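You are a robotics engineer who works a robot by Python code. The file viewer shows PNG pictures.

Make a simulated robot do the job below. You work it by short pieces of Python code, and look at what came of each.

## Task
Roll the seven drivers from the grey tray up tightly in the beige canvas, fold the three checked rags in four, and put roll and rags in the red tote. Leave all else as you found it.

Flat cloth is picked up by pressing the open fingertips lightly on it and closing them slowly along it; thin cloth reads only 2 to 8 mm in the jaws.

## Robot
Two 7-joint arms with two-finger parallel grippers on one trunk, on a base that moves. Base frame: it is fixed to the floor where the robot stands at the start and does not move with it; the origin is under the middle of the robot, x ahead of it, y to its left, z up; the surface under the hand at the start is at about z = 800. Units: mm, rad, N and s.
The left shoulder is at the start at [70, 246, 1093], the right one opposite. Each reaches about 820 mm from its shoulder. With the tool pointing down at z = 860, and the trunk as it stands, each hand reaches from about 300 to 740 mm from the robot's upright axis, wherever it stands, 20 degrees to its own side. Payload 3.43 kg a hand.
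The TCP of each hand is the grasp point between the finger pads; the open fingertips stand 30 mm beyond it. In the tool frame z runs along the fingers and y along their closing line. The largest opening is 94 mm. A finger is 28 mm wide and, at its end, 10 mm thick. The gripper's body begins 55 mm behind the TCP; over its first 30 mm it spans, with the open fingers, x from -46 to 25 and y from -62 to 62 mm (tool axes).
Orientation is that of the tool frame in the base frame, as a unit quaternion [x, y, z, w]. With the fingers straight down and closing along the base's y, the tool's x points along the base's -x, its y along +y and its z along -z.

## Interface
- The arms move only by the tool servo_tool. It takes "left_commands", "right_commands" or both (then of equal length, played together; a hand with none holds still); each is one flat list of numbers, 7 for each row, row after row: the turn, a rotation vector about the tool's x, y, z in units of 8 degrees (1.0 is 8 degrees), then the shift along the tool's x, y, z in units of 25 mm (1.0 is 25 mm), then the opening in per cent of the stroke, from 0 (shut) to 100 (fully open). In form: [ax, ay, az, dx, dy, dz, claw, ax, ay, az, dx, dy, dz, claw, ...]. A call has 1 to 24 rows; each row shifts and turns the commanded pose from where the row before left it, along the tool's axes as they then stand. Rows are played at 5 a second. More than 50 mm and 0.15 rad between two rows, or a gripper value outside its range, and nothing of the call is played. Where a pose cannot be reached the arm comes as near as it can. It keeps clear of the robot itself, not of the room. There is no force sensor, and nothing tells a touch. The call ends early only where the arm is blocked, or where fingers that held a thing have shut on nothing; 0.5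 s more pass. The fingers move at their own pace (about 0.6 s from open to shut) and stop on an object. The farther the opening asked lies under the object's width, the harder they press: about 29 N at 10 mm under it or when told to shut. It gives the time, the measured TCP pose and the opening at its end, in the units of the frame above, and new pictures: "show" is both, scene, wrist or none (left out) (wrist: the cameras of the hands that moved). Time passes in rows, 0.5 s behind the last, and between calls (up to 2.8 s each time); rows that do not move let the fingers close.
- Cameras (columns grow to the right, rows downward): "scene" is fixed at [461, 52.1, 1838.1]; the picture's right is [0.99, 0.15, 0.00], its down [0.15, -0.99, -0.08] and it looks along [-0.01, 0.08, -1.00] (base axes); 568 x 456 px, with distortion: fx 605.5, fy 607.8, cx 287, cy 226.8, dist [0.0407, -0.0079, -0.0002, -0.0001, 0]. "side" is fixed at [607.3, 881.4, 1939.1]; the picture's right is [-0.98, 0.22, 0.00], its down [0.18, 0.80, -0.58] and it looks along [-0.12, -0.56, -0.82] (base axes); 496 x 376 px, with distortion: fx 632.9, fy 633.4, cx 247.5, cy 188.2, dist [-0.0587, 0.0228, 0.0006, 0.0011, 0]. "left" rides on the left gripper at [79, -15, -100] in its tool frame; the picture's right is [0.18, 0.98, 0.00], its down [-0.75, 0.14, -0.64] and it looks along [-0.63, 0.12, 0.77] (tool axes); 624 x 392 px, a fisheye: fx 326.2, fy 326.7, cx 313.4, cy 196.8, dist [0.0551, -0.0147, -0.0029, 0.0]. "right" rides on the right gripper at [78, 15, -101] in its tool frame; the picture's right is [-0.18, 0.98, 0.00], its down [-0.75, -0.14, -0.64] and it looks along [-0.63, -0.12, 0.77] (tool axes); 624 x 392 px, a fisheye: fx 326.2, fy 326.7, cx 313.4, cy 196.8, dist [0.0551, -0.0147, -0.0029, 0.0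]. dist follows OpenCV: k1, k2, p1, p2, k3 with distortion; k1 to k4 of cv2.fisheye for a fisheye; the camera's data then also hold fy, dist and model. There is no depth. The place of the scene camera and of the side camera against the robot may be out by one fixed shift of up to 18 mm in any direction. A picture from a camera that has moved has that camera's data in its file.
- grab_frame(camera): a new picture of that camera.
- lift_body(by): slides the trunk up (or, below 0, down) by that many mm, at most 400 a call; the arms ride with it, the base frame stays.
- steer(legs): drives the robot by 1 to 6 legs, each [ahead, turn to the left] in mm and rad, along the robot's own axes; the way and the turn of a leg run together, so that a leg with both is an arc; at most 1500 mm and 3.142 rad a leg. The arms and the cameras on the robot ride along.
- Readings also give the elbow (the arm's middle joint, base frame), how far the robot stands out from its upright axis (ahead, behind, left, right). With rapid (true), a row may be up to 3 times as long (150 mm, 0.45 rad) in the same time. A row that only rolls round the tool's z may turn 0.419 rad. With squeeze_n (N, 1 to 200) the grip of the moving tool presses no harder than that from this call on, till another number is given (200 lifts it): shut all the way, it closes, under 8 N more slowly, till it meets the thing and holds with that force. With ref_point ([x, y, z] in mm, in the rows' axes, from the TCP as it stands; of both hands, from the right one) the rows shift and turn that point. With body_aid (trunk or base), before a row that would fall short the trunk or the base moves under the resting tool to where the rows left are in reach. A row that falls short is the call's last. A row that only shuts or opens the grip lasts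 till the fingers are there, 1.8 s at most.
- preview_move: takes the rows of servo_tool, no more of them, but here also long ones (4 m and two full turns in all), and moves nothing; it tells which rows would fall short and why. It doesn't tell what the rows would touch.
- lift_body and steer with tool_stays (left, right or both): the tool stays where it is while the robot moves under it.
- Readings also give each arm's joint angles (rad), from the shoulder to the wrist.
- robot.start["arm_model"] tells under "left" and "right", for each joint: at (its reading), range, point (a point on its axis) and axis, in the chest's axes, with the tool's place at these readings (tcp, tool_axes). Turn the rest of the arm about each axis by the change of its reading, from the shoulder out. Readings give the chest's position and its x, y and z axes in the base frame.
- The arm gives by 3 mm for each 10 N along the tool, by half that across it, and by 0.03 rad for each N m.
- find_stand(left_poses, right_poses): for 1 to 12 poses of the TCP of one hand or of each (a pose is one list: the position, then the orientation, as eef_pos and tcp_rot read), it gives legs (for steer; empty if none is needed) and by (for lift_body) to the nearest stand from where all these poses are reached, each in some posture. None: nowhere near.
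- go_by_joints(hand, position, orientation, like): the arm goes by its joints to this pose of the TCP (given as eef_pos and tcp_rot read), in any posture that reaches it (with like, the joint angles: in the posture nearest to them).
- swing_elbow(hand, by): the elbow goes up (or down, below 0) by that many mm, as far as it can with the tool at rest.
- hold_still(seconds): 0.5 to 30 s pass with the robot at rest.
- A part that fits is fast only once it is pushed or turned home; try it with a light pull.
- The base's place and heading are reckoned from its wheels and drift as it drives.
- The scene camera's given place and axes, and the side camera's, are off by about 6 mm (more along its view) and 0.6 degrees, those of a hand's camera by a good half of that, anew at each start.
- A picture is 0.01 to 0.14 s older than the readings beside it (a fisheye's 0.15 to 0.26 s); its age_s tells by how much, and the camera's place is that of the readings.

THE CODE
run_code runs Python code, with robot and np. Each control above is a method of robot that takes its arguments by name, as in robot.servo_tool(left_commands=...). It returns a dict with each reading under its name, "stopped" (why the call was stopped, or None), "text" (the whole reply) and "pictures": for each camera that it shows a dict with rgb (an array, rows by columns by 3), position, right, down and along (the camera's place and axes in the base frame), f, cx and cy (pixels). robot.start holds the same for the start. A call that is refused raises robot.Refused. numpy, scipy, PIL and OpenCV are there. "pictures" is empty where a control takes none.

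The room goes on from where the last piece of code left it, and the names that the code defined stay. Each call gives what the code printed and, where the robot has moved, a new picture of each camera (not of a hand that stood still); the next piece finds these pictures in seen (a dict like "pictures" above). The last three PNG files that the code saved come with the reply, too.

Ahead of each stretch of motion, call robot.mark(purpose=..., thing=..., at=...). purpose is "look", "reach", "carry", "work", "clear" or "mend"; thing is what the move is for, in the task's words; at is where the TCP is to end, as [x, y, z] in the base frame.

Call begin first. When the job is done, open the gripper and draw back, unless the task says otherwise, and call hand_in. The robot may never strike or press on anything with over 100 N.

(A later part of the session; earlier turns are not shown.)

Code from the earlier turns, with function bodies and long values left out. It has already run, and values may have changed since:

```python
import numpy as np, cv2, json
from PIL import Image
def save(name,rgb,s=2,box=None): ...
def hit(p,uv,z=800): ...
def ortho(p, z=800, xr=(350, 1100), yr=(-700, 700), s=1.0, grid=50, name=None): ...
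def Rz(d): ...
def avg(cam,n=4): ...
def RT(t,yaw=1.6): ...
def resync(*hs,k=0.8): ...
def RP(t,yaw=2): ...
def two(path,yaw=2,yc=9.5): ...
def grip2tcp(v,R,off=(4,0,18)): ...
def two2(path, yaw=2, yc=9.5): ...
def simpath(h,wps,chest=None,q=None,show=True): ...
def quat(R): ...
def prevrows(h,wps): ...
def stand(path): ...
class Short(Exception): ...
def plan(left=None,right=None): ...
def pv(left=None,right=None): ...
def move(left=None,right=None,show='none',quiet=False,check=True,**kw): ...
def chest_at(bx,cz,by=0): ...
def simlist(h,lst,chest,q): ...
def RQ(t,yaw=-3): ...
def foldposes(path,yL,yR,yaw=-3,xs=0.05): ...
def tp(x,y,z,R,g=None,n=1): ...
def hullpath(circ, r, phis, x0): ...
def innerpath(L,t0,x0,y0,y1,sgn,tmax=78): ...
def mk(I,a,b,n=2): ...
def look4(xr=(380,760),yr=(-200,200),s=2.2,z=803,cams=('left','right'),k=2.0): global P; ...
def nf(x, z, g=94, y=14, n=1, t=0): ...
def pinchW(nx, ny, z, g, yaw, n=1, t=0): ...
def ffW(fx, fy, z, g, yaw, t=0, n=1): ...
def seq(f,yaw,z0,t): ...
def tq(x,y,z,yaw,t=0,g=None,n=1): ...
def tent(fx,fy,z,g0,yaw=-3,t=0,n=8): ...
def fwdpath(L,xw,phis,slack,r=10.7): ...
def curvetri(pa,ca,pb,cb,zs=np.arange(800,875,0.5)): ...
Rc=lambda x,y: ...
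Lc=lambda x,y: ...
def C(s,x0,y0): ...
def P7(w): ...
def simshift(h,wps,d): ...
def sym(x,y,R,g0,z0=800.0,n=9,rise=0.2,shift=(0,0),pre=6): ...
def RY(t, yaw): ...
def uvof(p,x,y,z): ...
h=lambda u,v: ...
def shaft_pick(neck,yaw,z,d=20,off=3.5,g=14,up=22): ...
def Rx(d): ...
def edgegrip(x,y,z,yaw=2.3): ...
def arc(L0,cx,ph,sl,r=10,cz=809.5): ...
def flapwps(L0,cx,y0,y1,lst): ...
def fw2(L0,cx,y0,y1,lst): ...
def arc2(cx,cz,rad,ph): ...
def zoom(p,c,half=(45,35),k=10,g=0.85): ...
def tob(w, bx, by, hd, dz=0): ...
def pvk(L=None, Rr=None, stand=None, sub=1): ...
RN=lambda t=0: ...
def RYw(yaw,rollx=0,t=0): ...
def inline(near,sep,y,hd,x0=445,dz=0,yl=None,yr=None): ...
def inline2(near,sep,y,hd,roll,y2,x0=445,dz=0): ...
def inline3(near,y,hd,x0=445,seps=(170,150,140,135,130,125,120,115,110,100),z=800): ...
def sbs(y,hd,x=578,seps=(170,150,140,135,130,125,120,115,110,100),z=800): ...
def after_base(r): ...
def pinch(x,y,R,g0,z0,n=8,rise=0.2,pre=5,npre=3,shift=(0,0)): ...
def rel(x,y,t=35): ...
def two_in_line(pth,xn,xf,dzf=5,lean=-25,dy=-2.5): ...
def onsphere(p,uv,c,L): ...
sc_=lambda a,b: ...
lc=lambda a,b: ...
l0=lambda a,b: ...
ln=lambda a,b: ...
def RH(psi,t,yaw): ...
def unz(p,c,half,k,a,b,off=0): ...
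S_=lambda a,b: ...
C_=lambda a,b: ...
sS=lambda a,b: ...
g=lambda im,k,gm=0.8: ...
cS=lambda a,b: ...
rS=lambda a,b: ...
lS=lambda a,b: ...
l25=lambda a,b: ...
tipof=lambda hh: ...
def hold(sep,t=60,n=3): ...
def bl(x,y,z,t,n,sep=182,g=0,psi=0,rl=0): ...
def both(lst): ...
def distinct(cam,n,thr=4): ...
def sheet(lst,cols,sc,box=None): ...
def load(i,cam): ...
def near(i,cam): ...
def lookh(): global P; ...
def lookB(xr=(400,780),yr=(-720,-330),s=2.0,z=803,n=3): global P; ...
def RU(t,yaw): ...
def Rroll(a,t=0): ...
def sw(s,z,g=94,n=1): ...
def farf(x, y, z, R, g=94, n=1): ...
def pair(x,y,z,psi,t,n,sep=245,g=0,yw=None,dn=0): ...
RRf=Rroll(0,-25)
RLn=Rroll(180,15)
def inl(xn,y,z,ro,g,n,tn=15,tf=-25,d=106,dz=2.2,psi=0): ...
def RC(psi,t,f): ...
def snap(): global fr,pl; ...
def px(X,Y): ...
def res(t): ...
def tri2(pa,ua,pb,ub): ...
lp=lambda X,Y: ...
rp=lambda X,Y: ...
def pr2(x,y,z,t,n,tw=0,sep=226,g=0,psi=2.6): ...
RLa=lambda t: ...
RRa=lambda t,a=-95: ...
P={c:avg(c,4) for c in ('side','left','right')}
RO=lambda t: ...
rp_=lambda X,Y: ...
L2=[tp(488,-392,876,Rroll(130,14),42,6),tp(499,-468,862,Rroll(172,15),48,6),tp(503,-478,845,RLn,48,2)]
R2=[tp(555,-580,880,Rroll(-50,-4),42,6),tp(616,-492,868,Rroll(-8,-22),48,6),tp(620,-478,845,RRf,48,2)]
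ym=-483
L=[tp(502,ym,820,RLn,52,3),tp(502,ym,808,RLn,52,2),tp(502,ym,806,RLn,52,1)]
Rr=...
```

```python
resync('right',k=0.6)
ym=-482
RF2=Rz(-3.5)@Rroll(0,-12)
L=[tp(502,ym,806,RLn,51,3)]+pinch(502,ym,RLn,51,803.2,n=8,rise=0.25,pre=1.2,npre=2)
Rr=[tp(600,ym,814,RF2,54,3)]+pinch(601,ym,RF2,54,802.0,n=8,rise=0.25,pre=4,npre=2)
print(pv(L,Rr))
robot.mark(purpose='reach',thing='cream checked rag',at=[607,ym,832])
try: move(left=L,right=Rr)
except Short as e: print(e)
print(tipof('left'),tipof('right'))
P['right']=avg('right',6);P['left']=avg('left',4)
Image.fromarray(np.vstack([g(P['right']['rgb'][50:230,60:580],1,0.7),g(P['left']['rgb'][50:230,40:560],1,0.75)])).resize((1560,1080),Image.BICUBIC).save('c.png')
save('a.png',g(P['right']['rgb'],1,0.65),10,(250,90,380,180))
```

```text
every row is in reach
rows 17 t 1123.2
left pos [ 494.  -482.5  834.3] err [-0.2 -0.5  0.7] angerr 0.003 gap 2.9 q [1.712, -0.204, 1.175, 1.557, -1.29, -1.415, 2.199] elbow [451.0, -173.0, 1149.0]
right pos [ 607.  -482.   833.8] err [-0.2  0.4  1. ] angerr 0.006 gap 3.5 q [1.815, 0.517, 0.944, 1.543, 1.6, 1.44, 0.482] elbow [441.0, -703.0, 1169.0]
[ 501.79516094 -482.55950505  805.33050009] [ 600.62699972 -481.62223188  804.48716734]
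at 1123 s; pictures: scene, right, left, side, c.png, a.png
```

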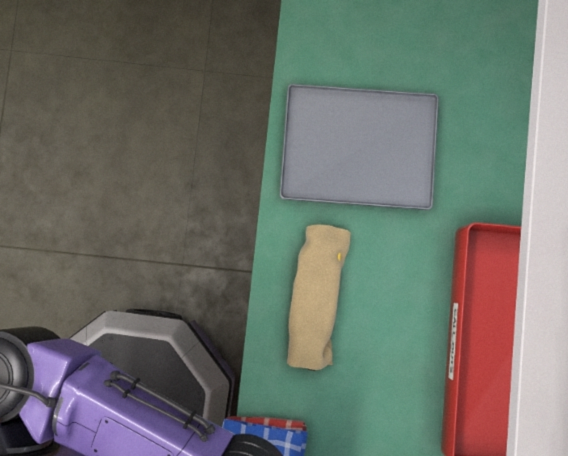

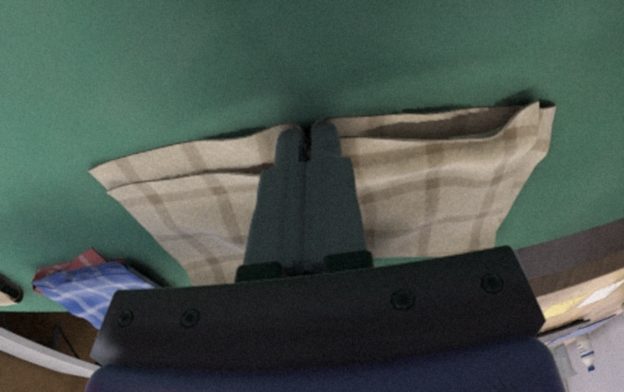

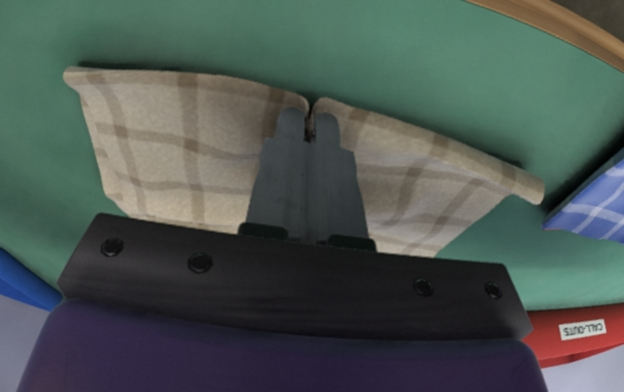

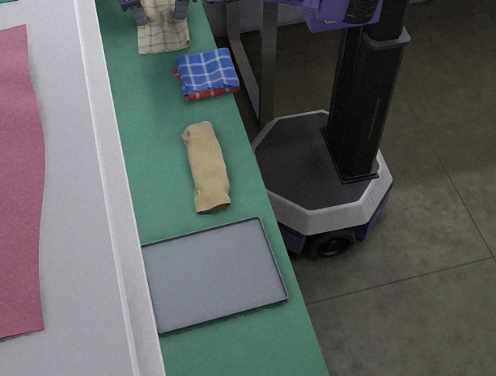

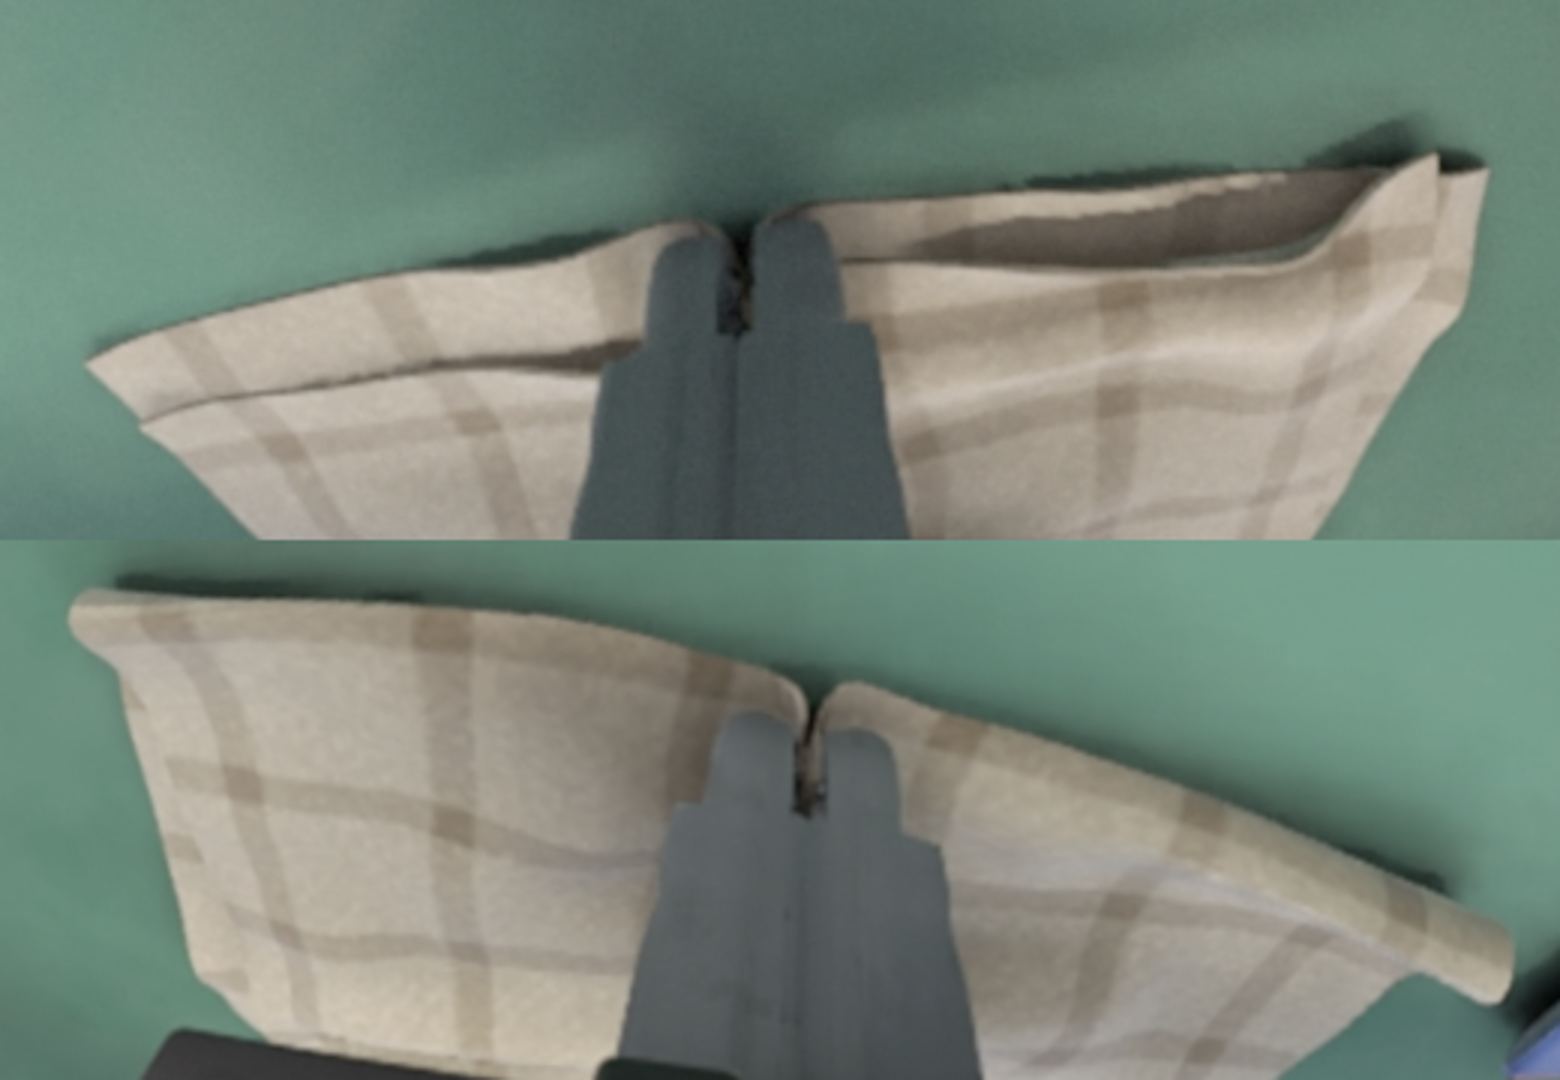

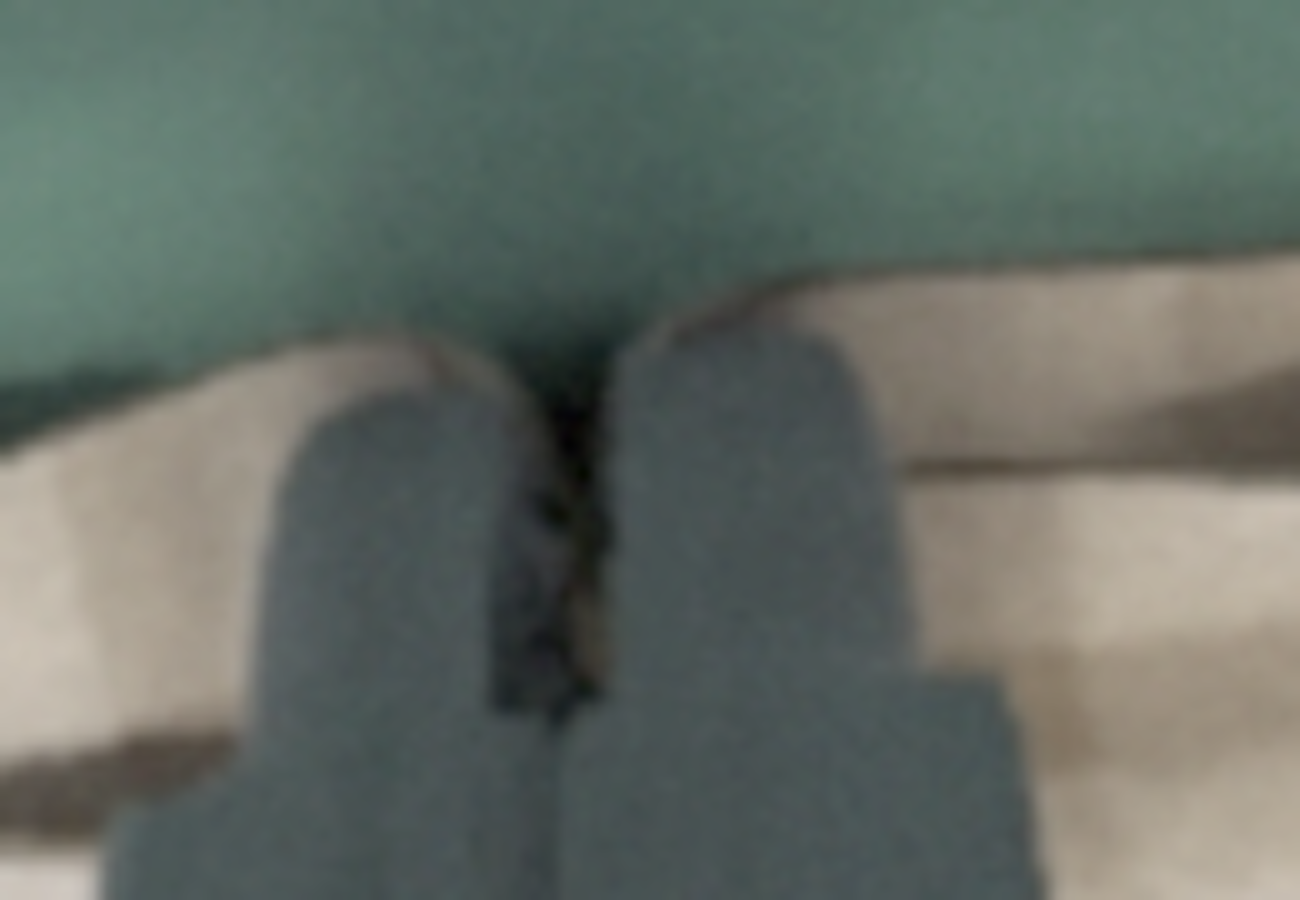

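```python
def inl2(xn,y,z,ro,g,n,tn=15,tf=-12,d=99,dz=-0.8,psi=0,yw=-3.5):
    M=Rz(psi);v=M@np.array([d,0,0])
    return tp(xn,y,z,M@Rx(ro)@Rroll(180,tn),g,n),tp(xn+v[0],y+v[1],z+dz,M@Rx(ro)@Rz(yw)@Rroll(0,tf),g,n)
robot.mark(purpose='work',thing='cream checked rag',at=[494,-482,880])
L,Rr=both([inl2(502,ym,812,0,0,2),inl2(502,ym,852,0,0,4,d=100,yw=-2)])
move(left=L,right=Rr)
P['right']=avg('right',6);P['left']=avg('left',4)
Image.fromarray(np.vstack([g(P['right']['rgb'][30:230,60:580],1,0.7),g(P['left']['rgb'][30:230,40:560],1,0.75)])).resize((1560,1200),Image.BICUBIC).save('c.png')
```

```text
rows 6 t 1124.9
left pos [ 494.7 -482.4  880.7] err [ 0.5 -0.4 -0.3] angerr 0.004 gap 2.9 q [1.799, -0.173, 1.246, 1.595, -1.187, -1.484, 2.197] elbow [449.0, -166.0, 1176.0]
right pos [ 607.8 -482.3  880.5] err [-0.4 -0.1 -0. ] angerr 0.006 gap 3.4 q [1.915, 0.539, 0.958, 1.585, 1.614, 1.525, 0.431] elbow [432.0, -709.0, 1193.0]
at 1125 s; pictures: scene, right, left, side, c.png
```

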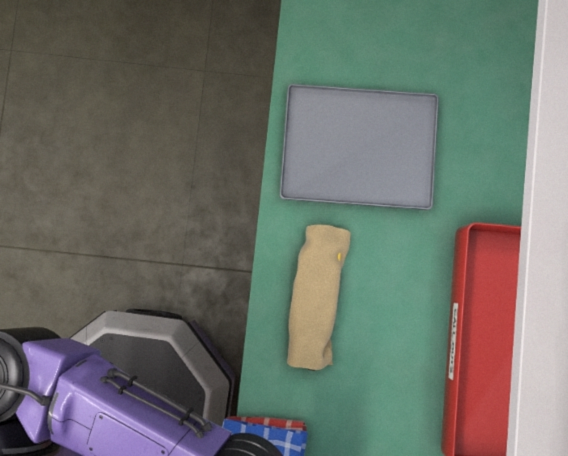

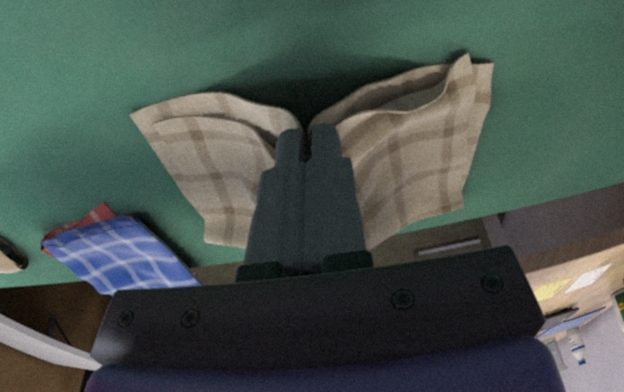

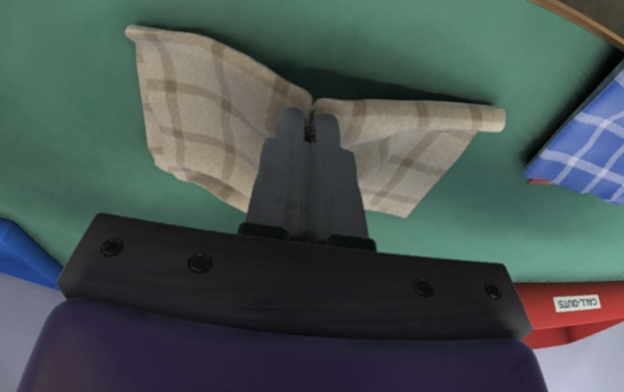

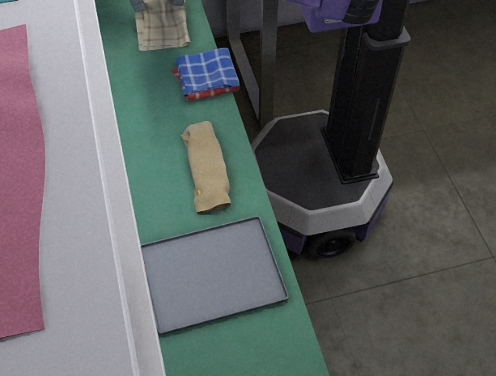

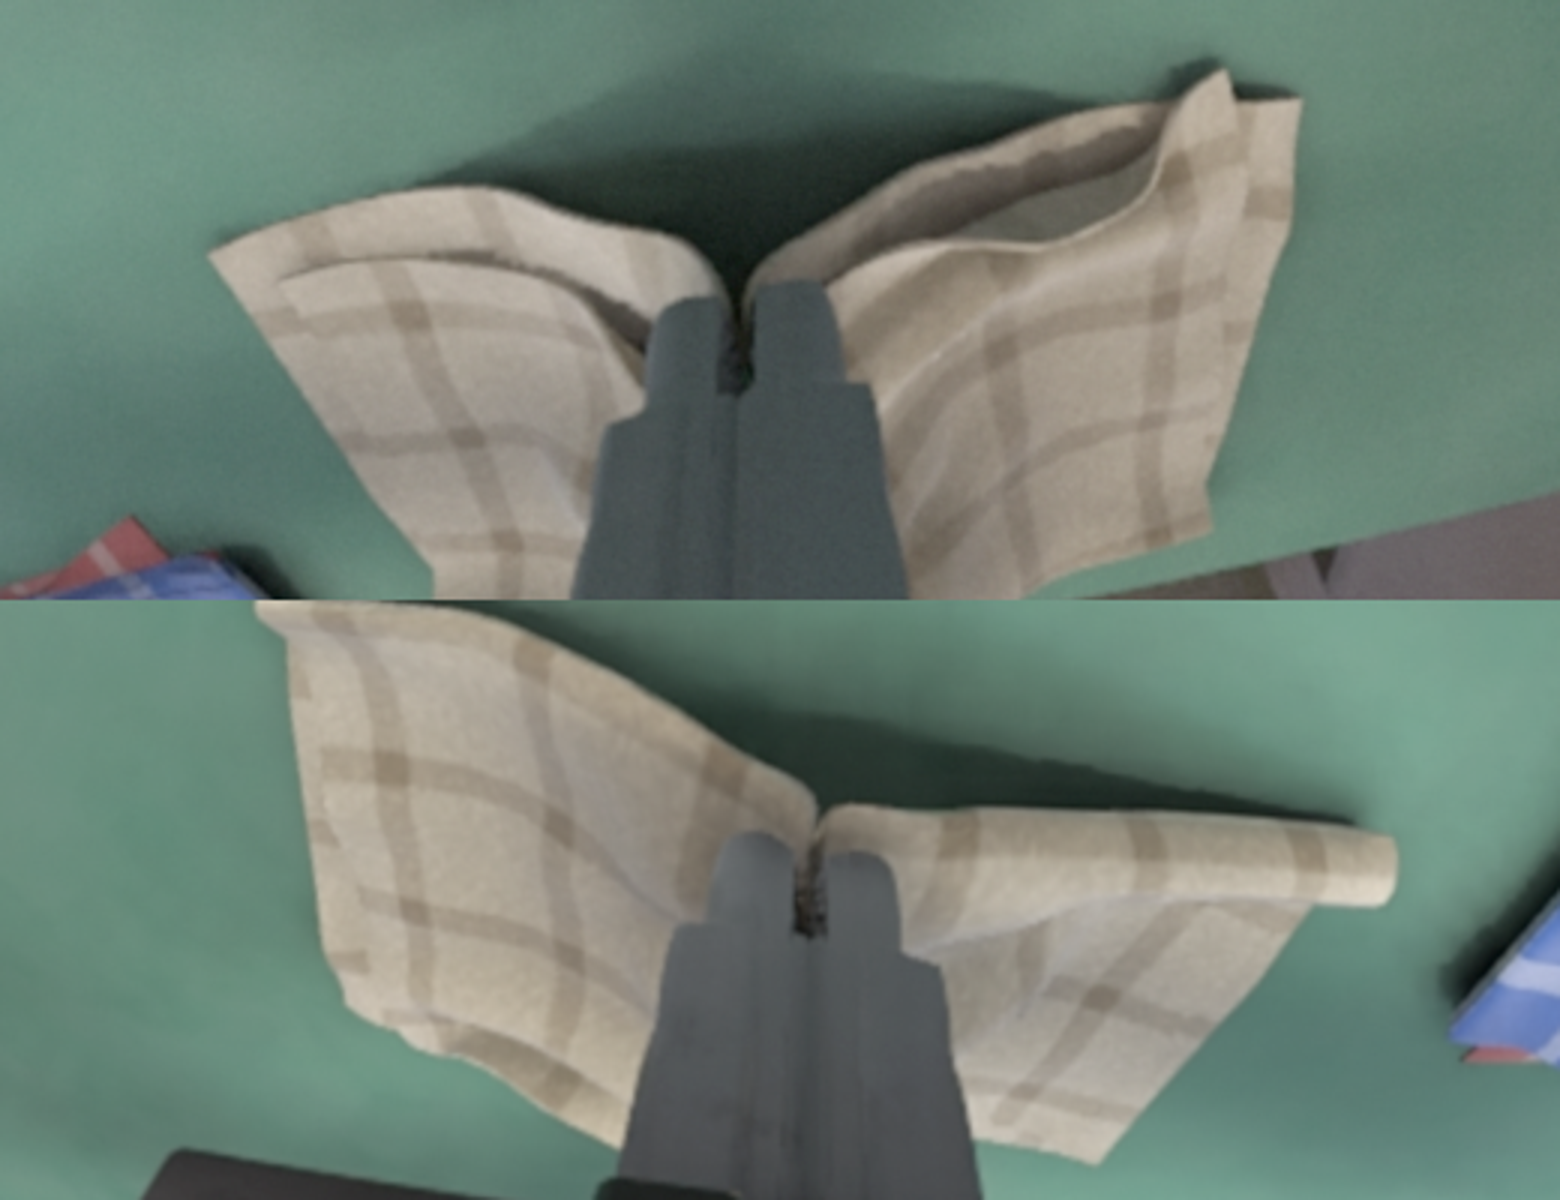

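```python
pth=[inl2(500,-478,900,0,0,3,14,-13,99,yw=-1),inl2(494,-455,955,2,0,4,12,-15,99,yw=0),inl2(478,-385,988,6,0,5,9,-17,99,yw=0),inl2(450,-275,992,13,0,6,6,-20,99,yw=0),inl2(426,-190,984,22,0,5,3,-21,99,yw=0),inl2(420,-154,974,29,0,4,2,-21,99,yw=0)]
L,Rr=both(pth);print(pv(L,Rr));q=simpath('left',L[-3:]);q=simpath('right',Rr[-3:])
robot.mark(purpose='carry',thing='cream checked rag',at=[419,-168,1000])
move(left=L,right=Rr)
```

```text
every row is in reach
left [ 447. -282. 1021.] err 0.0 0.000 [ 2.21  0.42  1.32  2.14 -0.58 -1.85  2.15] elbow [ 398.    2. 1280.] wrist [ 427. -324. 1205.]
left [ 424. -201. 1012.] err 0.0 0.000 [ 2.3   0.58  1.19  2.31 -0.5  -1.98  2.17] elbow [ 371.   46. 1284.] wrist [ 414. -272. 1188.]
left [ 419. -169. 1000.] err 0.0 0.000 [ 2.33  0.59  1.1   2.36 -0.49 -2.05  2.2 ] elbow [ 366.   49. 1287.] wrist [ 412. -261. 1166.]
right [ 559. -281. 1019.] err 0.0 0.000 [1.95 0.19 1.28 1.37 1.88 1.71 0.49] elbow [ 452. -608. 1222.] wrist [ 624. -322. 1193.]
right [ 536. -200. 1009.] err 0.0 0.000 [1.85 0.06 1.38 1.3  1.93 1.53 0.6 ] elbow [ 460. -570. 1195.] wrist [ 604. -267. 1174.]
right [ 530. -168.  998.] err 0.0 0.000 [1.77 0.03 1.42 1.29 1.95 1.39 0.62] elbow [ 465. -561. 1174.] wrist [ 598. -254. 1153.]
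rows 27 t 1131.5
left pos [ 419.5 -168.7  999.7] err [ 0.5 -0.2 -0.5] angerr 0.004 gap 2.7 q [2.297, 0.6, 1.124, 2.356, -0.482, -2.08, 2.225] elbow [369.0, 52.0, 1280.0]
right pos [ 530.8 -167.7  997.5] err [ 1.  -0.1 -0.2] angerr 0.004 gap 3.4 q [1.772, 0.031, 1.414, 1.288, 1.962, 1.396, 0.616] elbow [464.0, -560.0, 1174.0]
at 1132 s; pictures: scene, right, left, side
```

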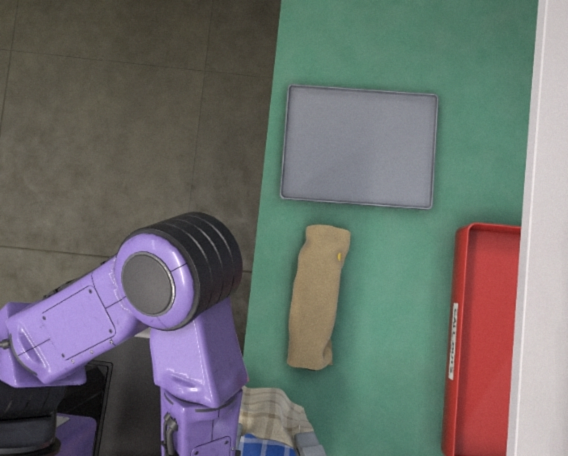

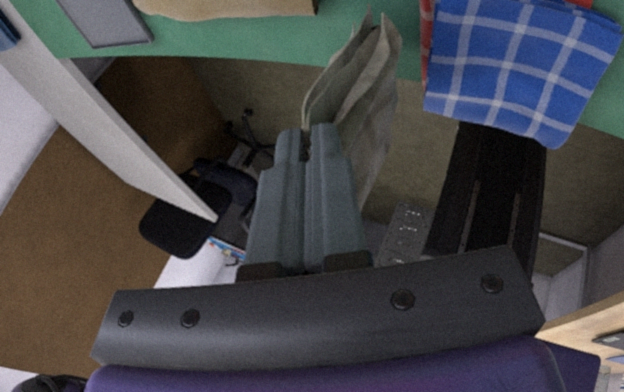

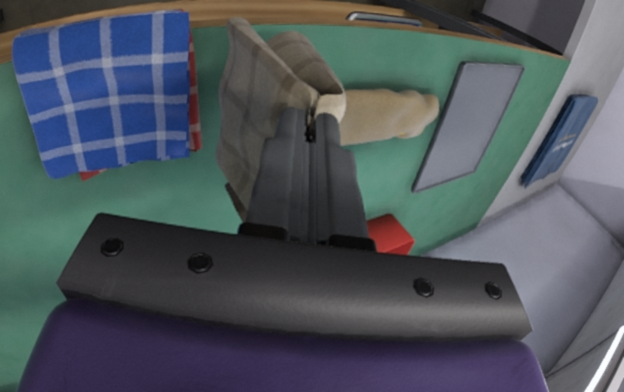

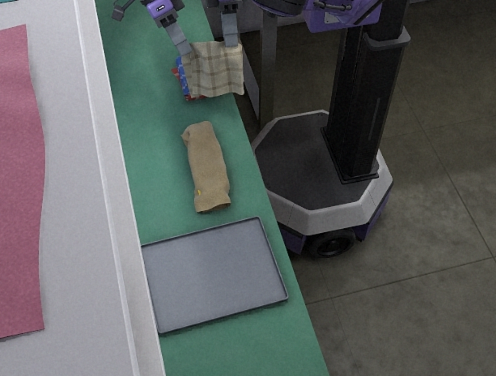

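```python
P={c:avg(c,5) for c in ('side','left','right','scene')}
save('a.png',P['side']['rgb'],8,(130,20,280,140))
Image.fromarray(np.hstack([g(P['left']['rgb'][0:240,90:400],1,0.8),g(P['right']['rgb'][0:240,230:540],1,0.7)])).resize((1860,720),Image.BICUBIC).save('c.png')
```

```text
at 1132 s; pictures: a.png, c.png
```

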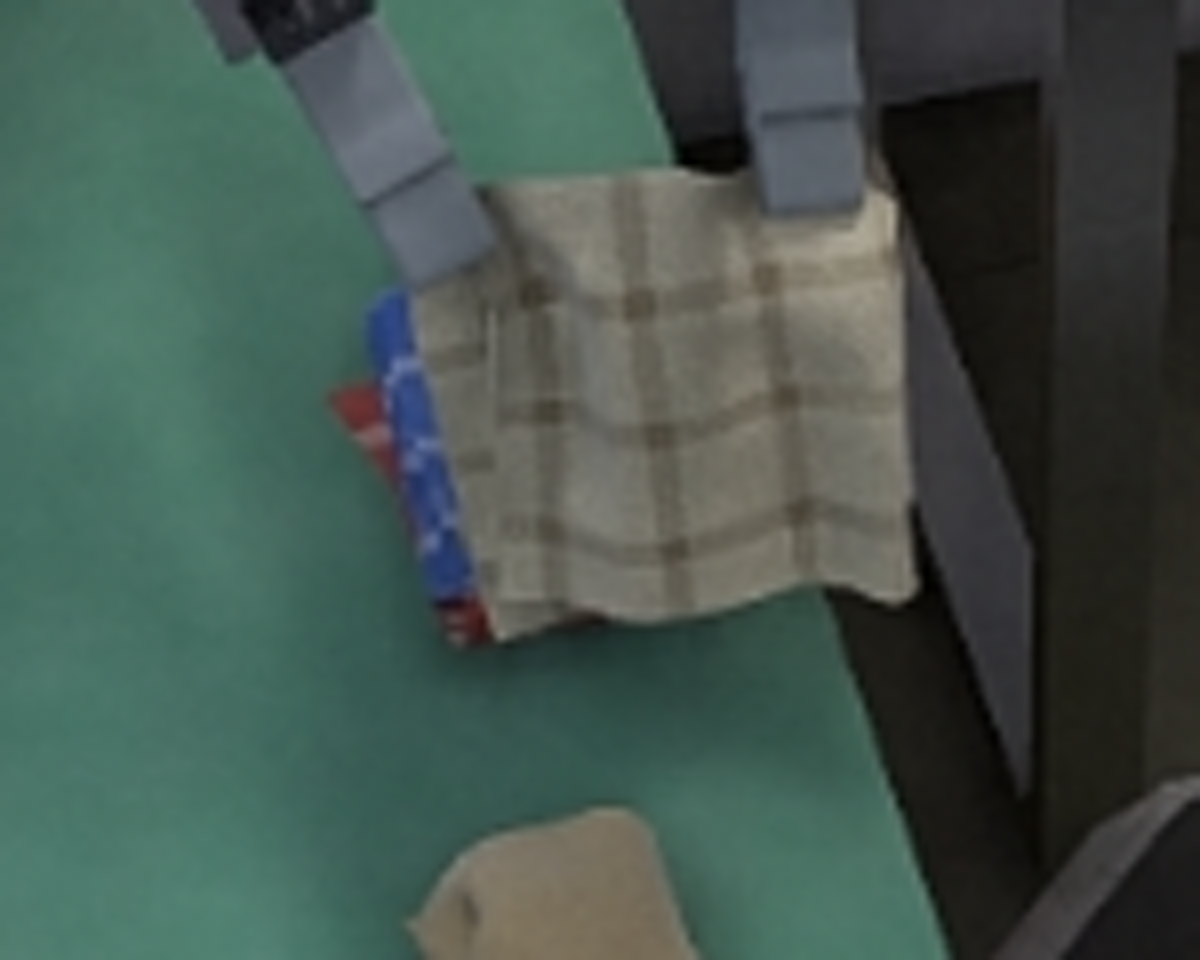

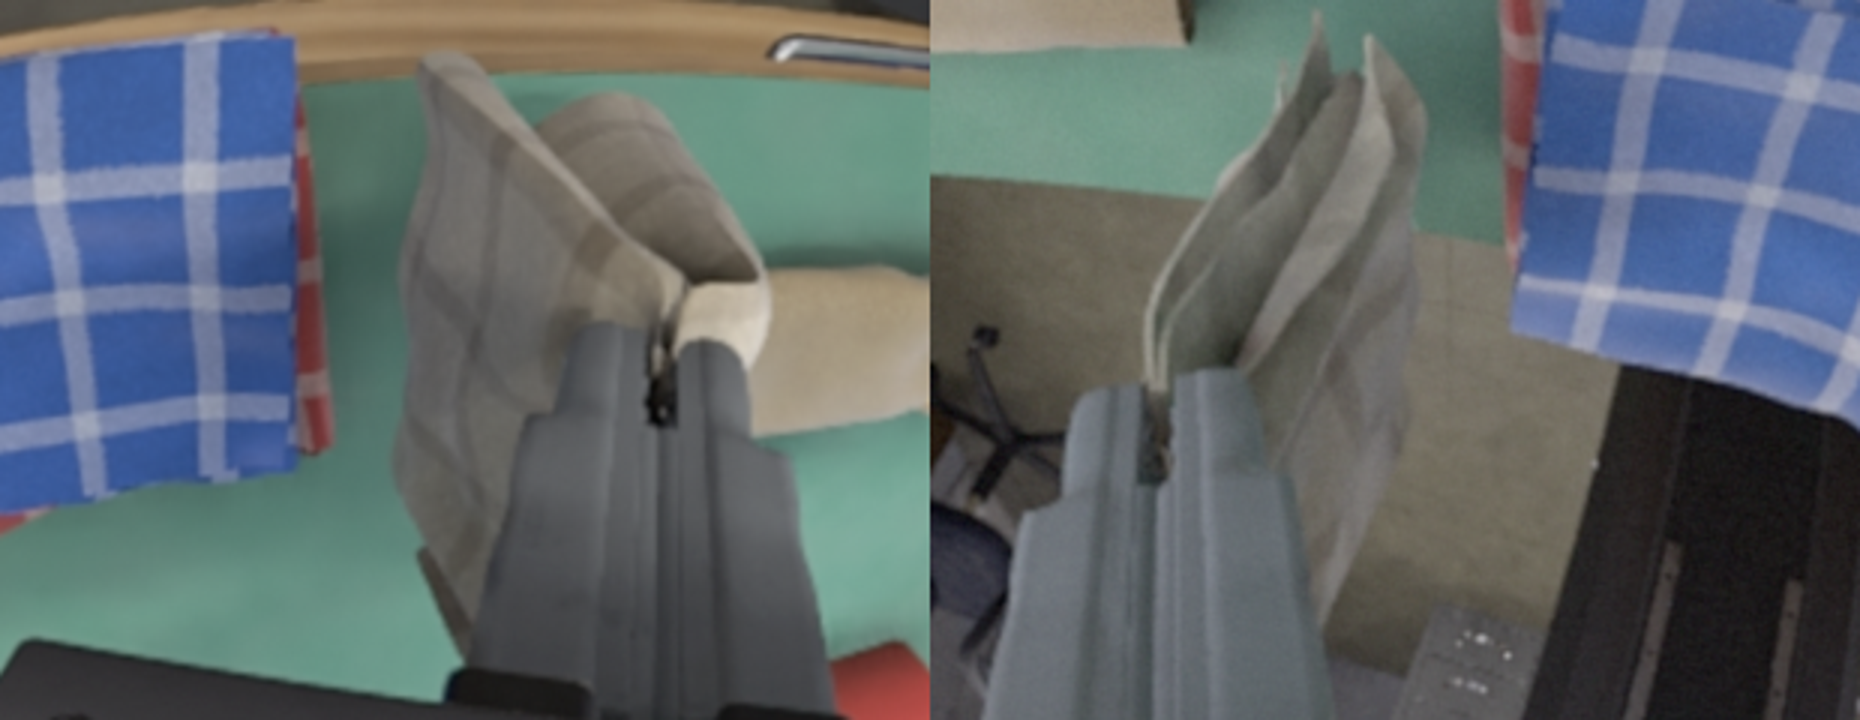

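```python
print('far corner +y',tri2(P['right'],(359,4),P['side'],(192,99.5)))
print('near +y',tri2(P['left'],(293,32),P['side'],(243,95)))
print('near -y',[np.round(hit(P['left'],np.array([[238,19.]]),z)) for z in (850,860)])
print('far -y',[np.round(hit(P['right'],np.array([[376,12.]]),z)) for z in (850,860)])
print('blue near-left corner',tri2(P['left'],(187,13),P['right'],(424,110)))
print('blue near-right corner',tri2(P['left'],(15,37),P['right'],(560,146)))
print('blue X',tri2(P['left'],(157,59),P['right'],(463,62)),tri2(P['left'],(106,62),P['right'],(505,67)))
print(tipof('left'),tipof('right'))
```

```text
far corner +y (array([ 516.8, -132.2,  849.6]), np.float64(9.0))
near +y (array([ 398.8, -110.4,  864.4]), np.float64(5.6))
near -y [array([ 396., -149.,  850.]), array([ 394., -153.,  860.])]
far -y [array([ 517., -143.,  850.]), array([ 523., -147.,  860.])]
blue near-left corner (array([ 397.8, -179.7,  818.7]), np.float64(2.7))
blue near-right corner (array([ 399.4, -315.9,  814.6]), np.float64(1.4))
blue X (array([ 443.7, -204.1,  790.7]), np.float64(2.2)) (array([ 443.5, -246.4,  781.6]), np.float64(4.4))
[ 420.56276249 -154.23361772  973.43987206] [ 520.02484428 -154.17921391  972.9829781 ]
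at 1132 s; pictures: none, as the robot has not moved
```

```python
robot.mark(purpose='carry',thing='cream checked rag',at=[415,-320,862])
k_=dict(tf=-21,d=99,yw=0)
pth=[inl2(420,-150,958,31,0,2,2,**k_),inl2(420,-156,943,32,0,2,2,**k_),inl2(419,-190,924,34,0,3,3,**k_),inl2(418,-228,894,36,0,4,4,**k_),inl2(418,-265,864,37,0,4,5,**k_),inl2(418,-291,847,38,0,3,5,**k_),inl2(418,-301,840,38,0,2,5,**k_)]
L,Rr=both(pth)
move(left=L,right=Rr)
P={c:avg(c,4) for c in ('side','left','right','scene')}
save('a.png',P['side']['rgb'],9,(150,20,270,125))
Image.fromarray(np.hstack([g(P['left']['rgb'][0:240,200:510],1,0.8),g(P['right']['rgb'][0:240,110:420],1,0.7)])).resize((1860,720),Image.BICUBIC).save('c.png')
```

```text
rows 20 t 1136.3
left pos [ 415.7 -319.8  862.8] err [ 0.3 -0.4 -0.8] angerr 0.006 gap 2.7 q [1.911, -0.173, 1.054, 1.838, -0.618, -1.974, 2.431] elbow [443.0, -163.0, 1201.0]
right pos [ 528.  -317.6  861.3] err [0.2 0.6 0. ] angerr 0.006 gap 3.4 q [1.52, 0.553, 1.297, 1.686, 1.941, 1.108, 0.387] elbow [442.0, -709.0, 1100.0]
at 1136 s; pictures: scene, right, left, side, a.png, c.png
```

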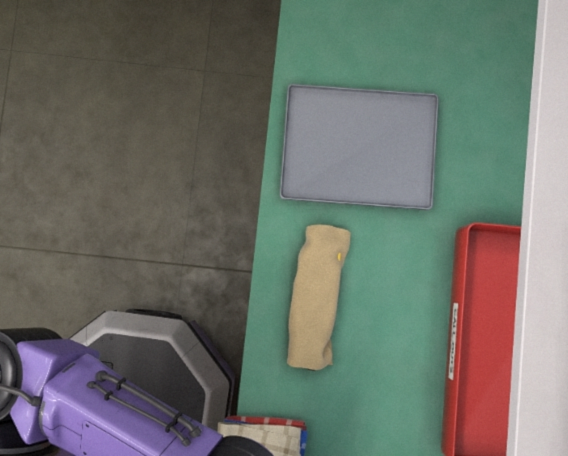

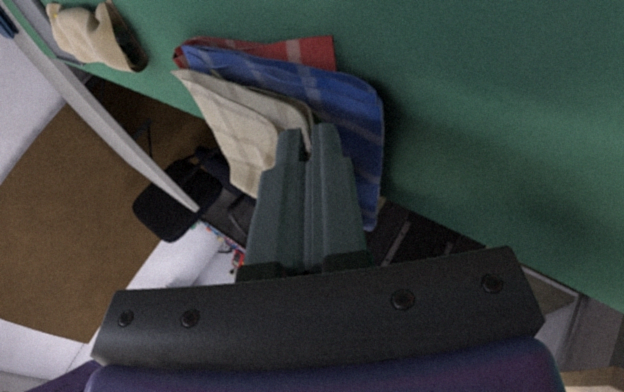

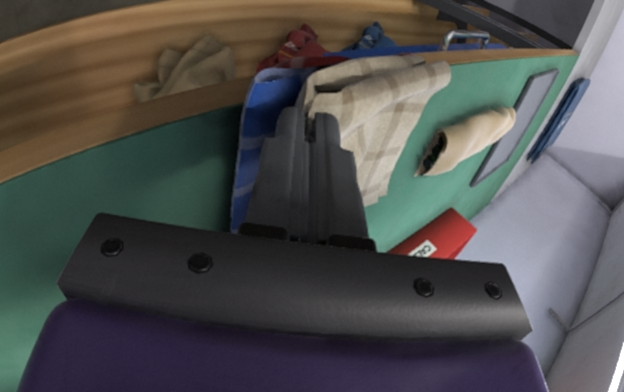

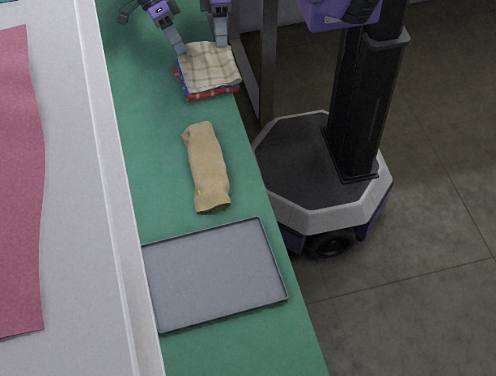

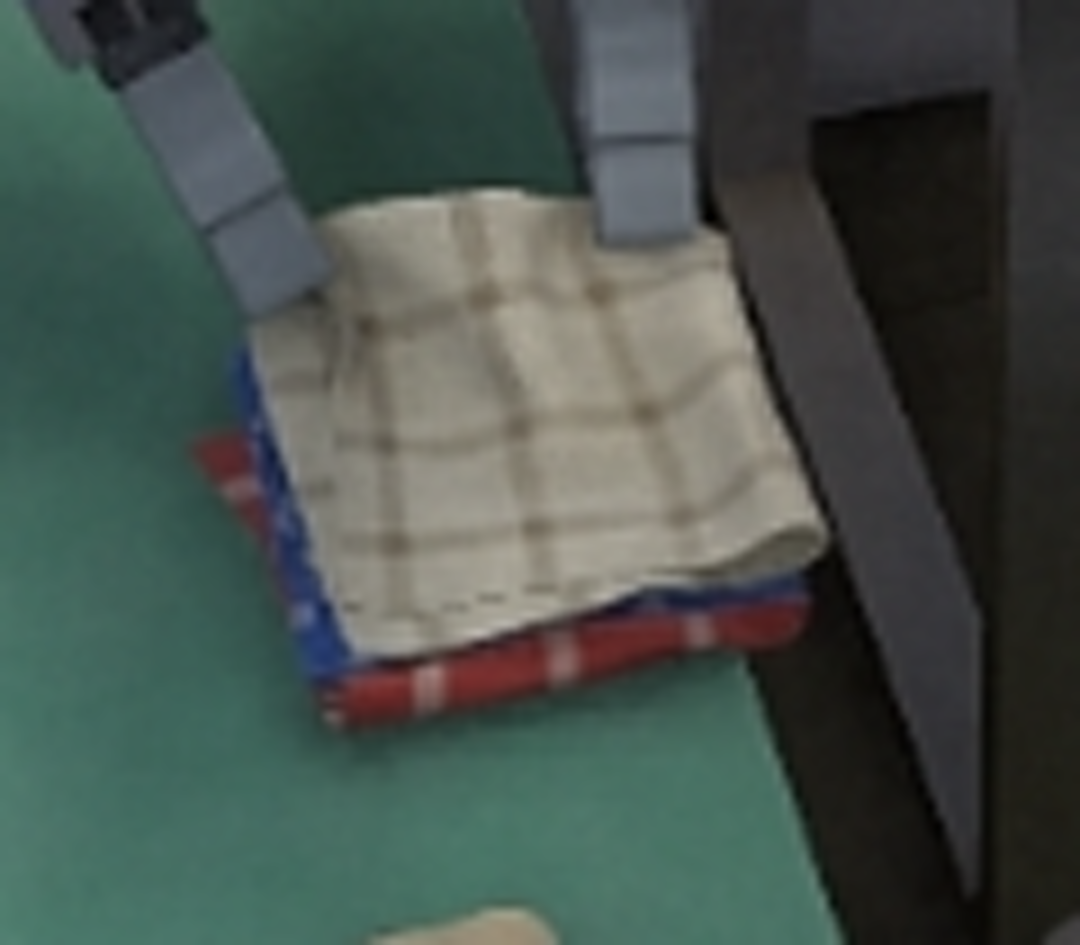

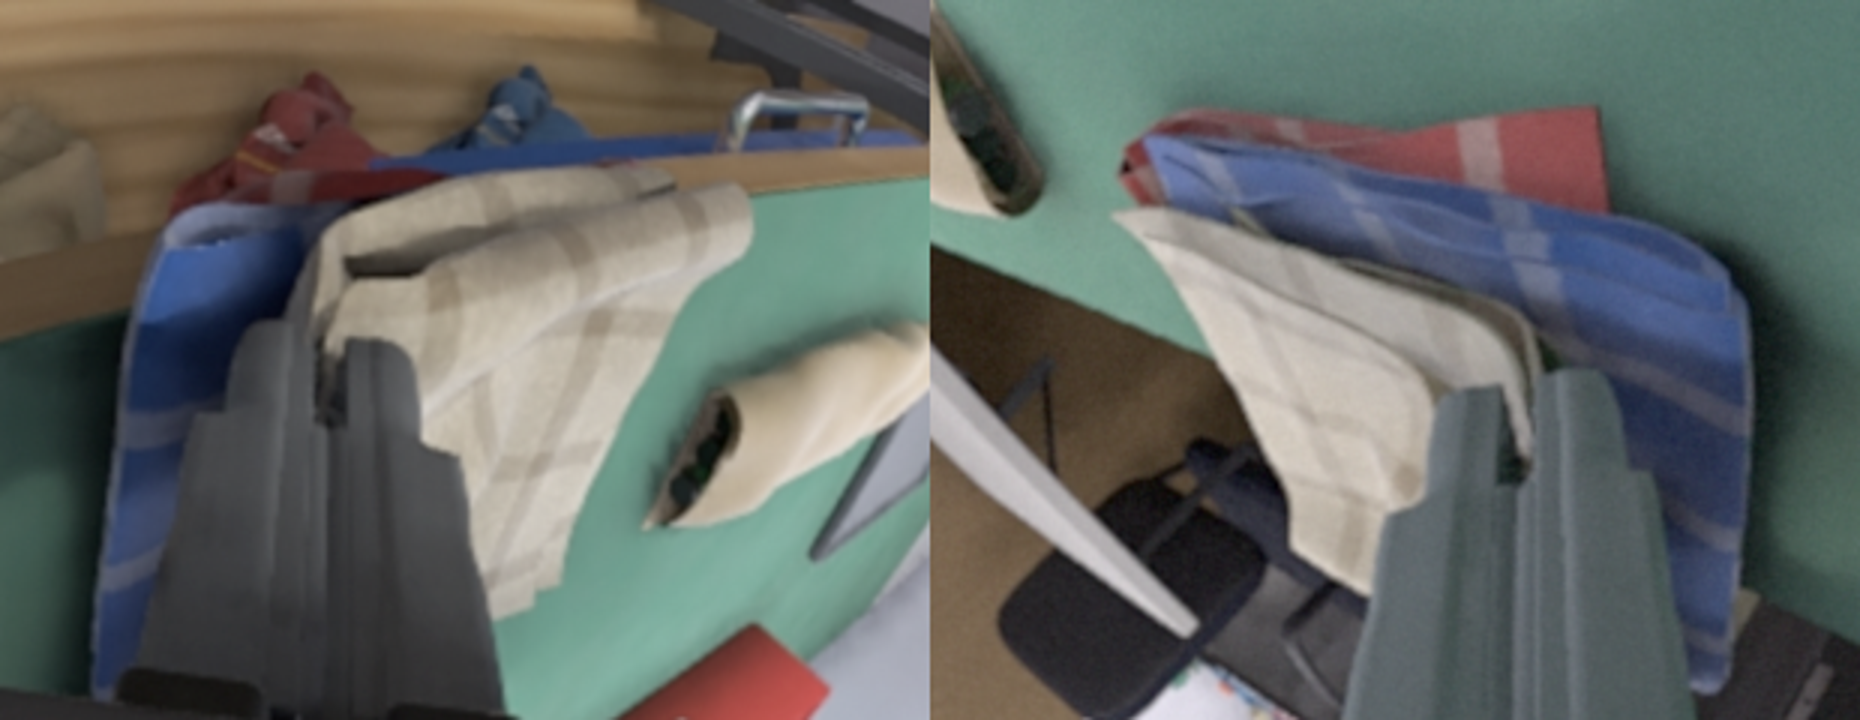

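```python
robot.mark(purpose='clear',thing='cream checked rag',at=[416,-355,888])
rel=[inl2(418,-301,836,38,9,1,5,**k_),inl2(418,-308,835,38,14,2,5,**k_),inl2(418,-326,837,36,20,2,5,**k_),inl2(418,-340,862,30,26,3,5,tf=-21,d=106,yw=0)]
L,Rr=both(rel)
move(left=L,right=Rr);resync('left','right',k=1)
P={c:avg(c,5) for c in ('side','left','right','scene')}
save('a.png',P['side']['rgb'],9,(150,20,270,125))
Image.fromarray(np.hstack([g(P['left']['rgb'][0:240,260:570],1,0.8),g(P['right']['rgb'][0:240,60:370],1,0.7)])).resize((1860,720),Image.BICUBIC).save('c.png')
```

```text
rows 8 t 1138.7
left pos [ 415.7 -355.2  887.5] err [ 0.3 -0.3 -0.4] angerr 0.004 gap 26.9 q [1.932, -0.148, 1.159, 1.826, -0.639, -1.929, 2.409] elbow [442.0, -158.0, 1210.0]
right pos [ 535.7 -354.2  885.1] err [ 0.9 -0.2 -0.4] angerr 0.011 gap 24.3 q [1.646, 0.595, 1.25, 1.716, 1.894, 1.251, 0.421] elbow [436.0, -720.0, 1132.1]
at 1139 s; pictures: scene, right, left, side, a.png, c.png
```

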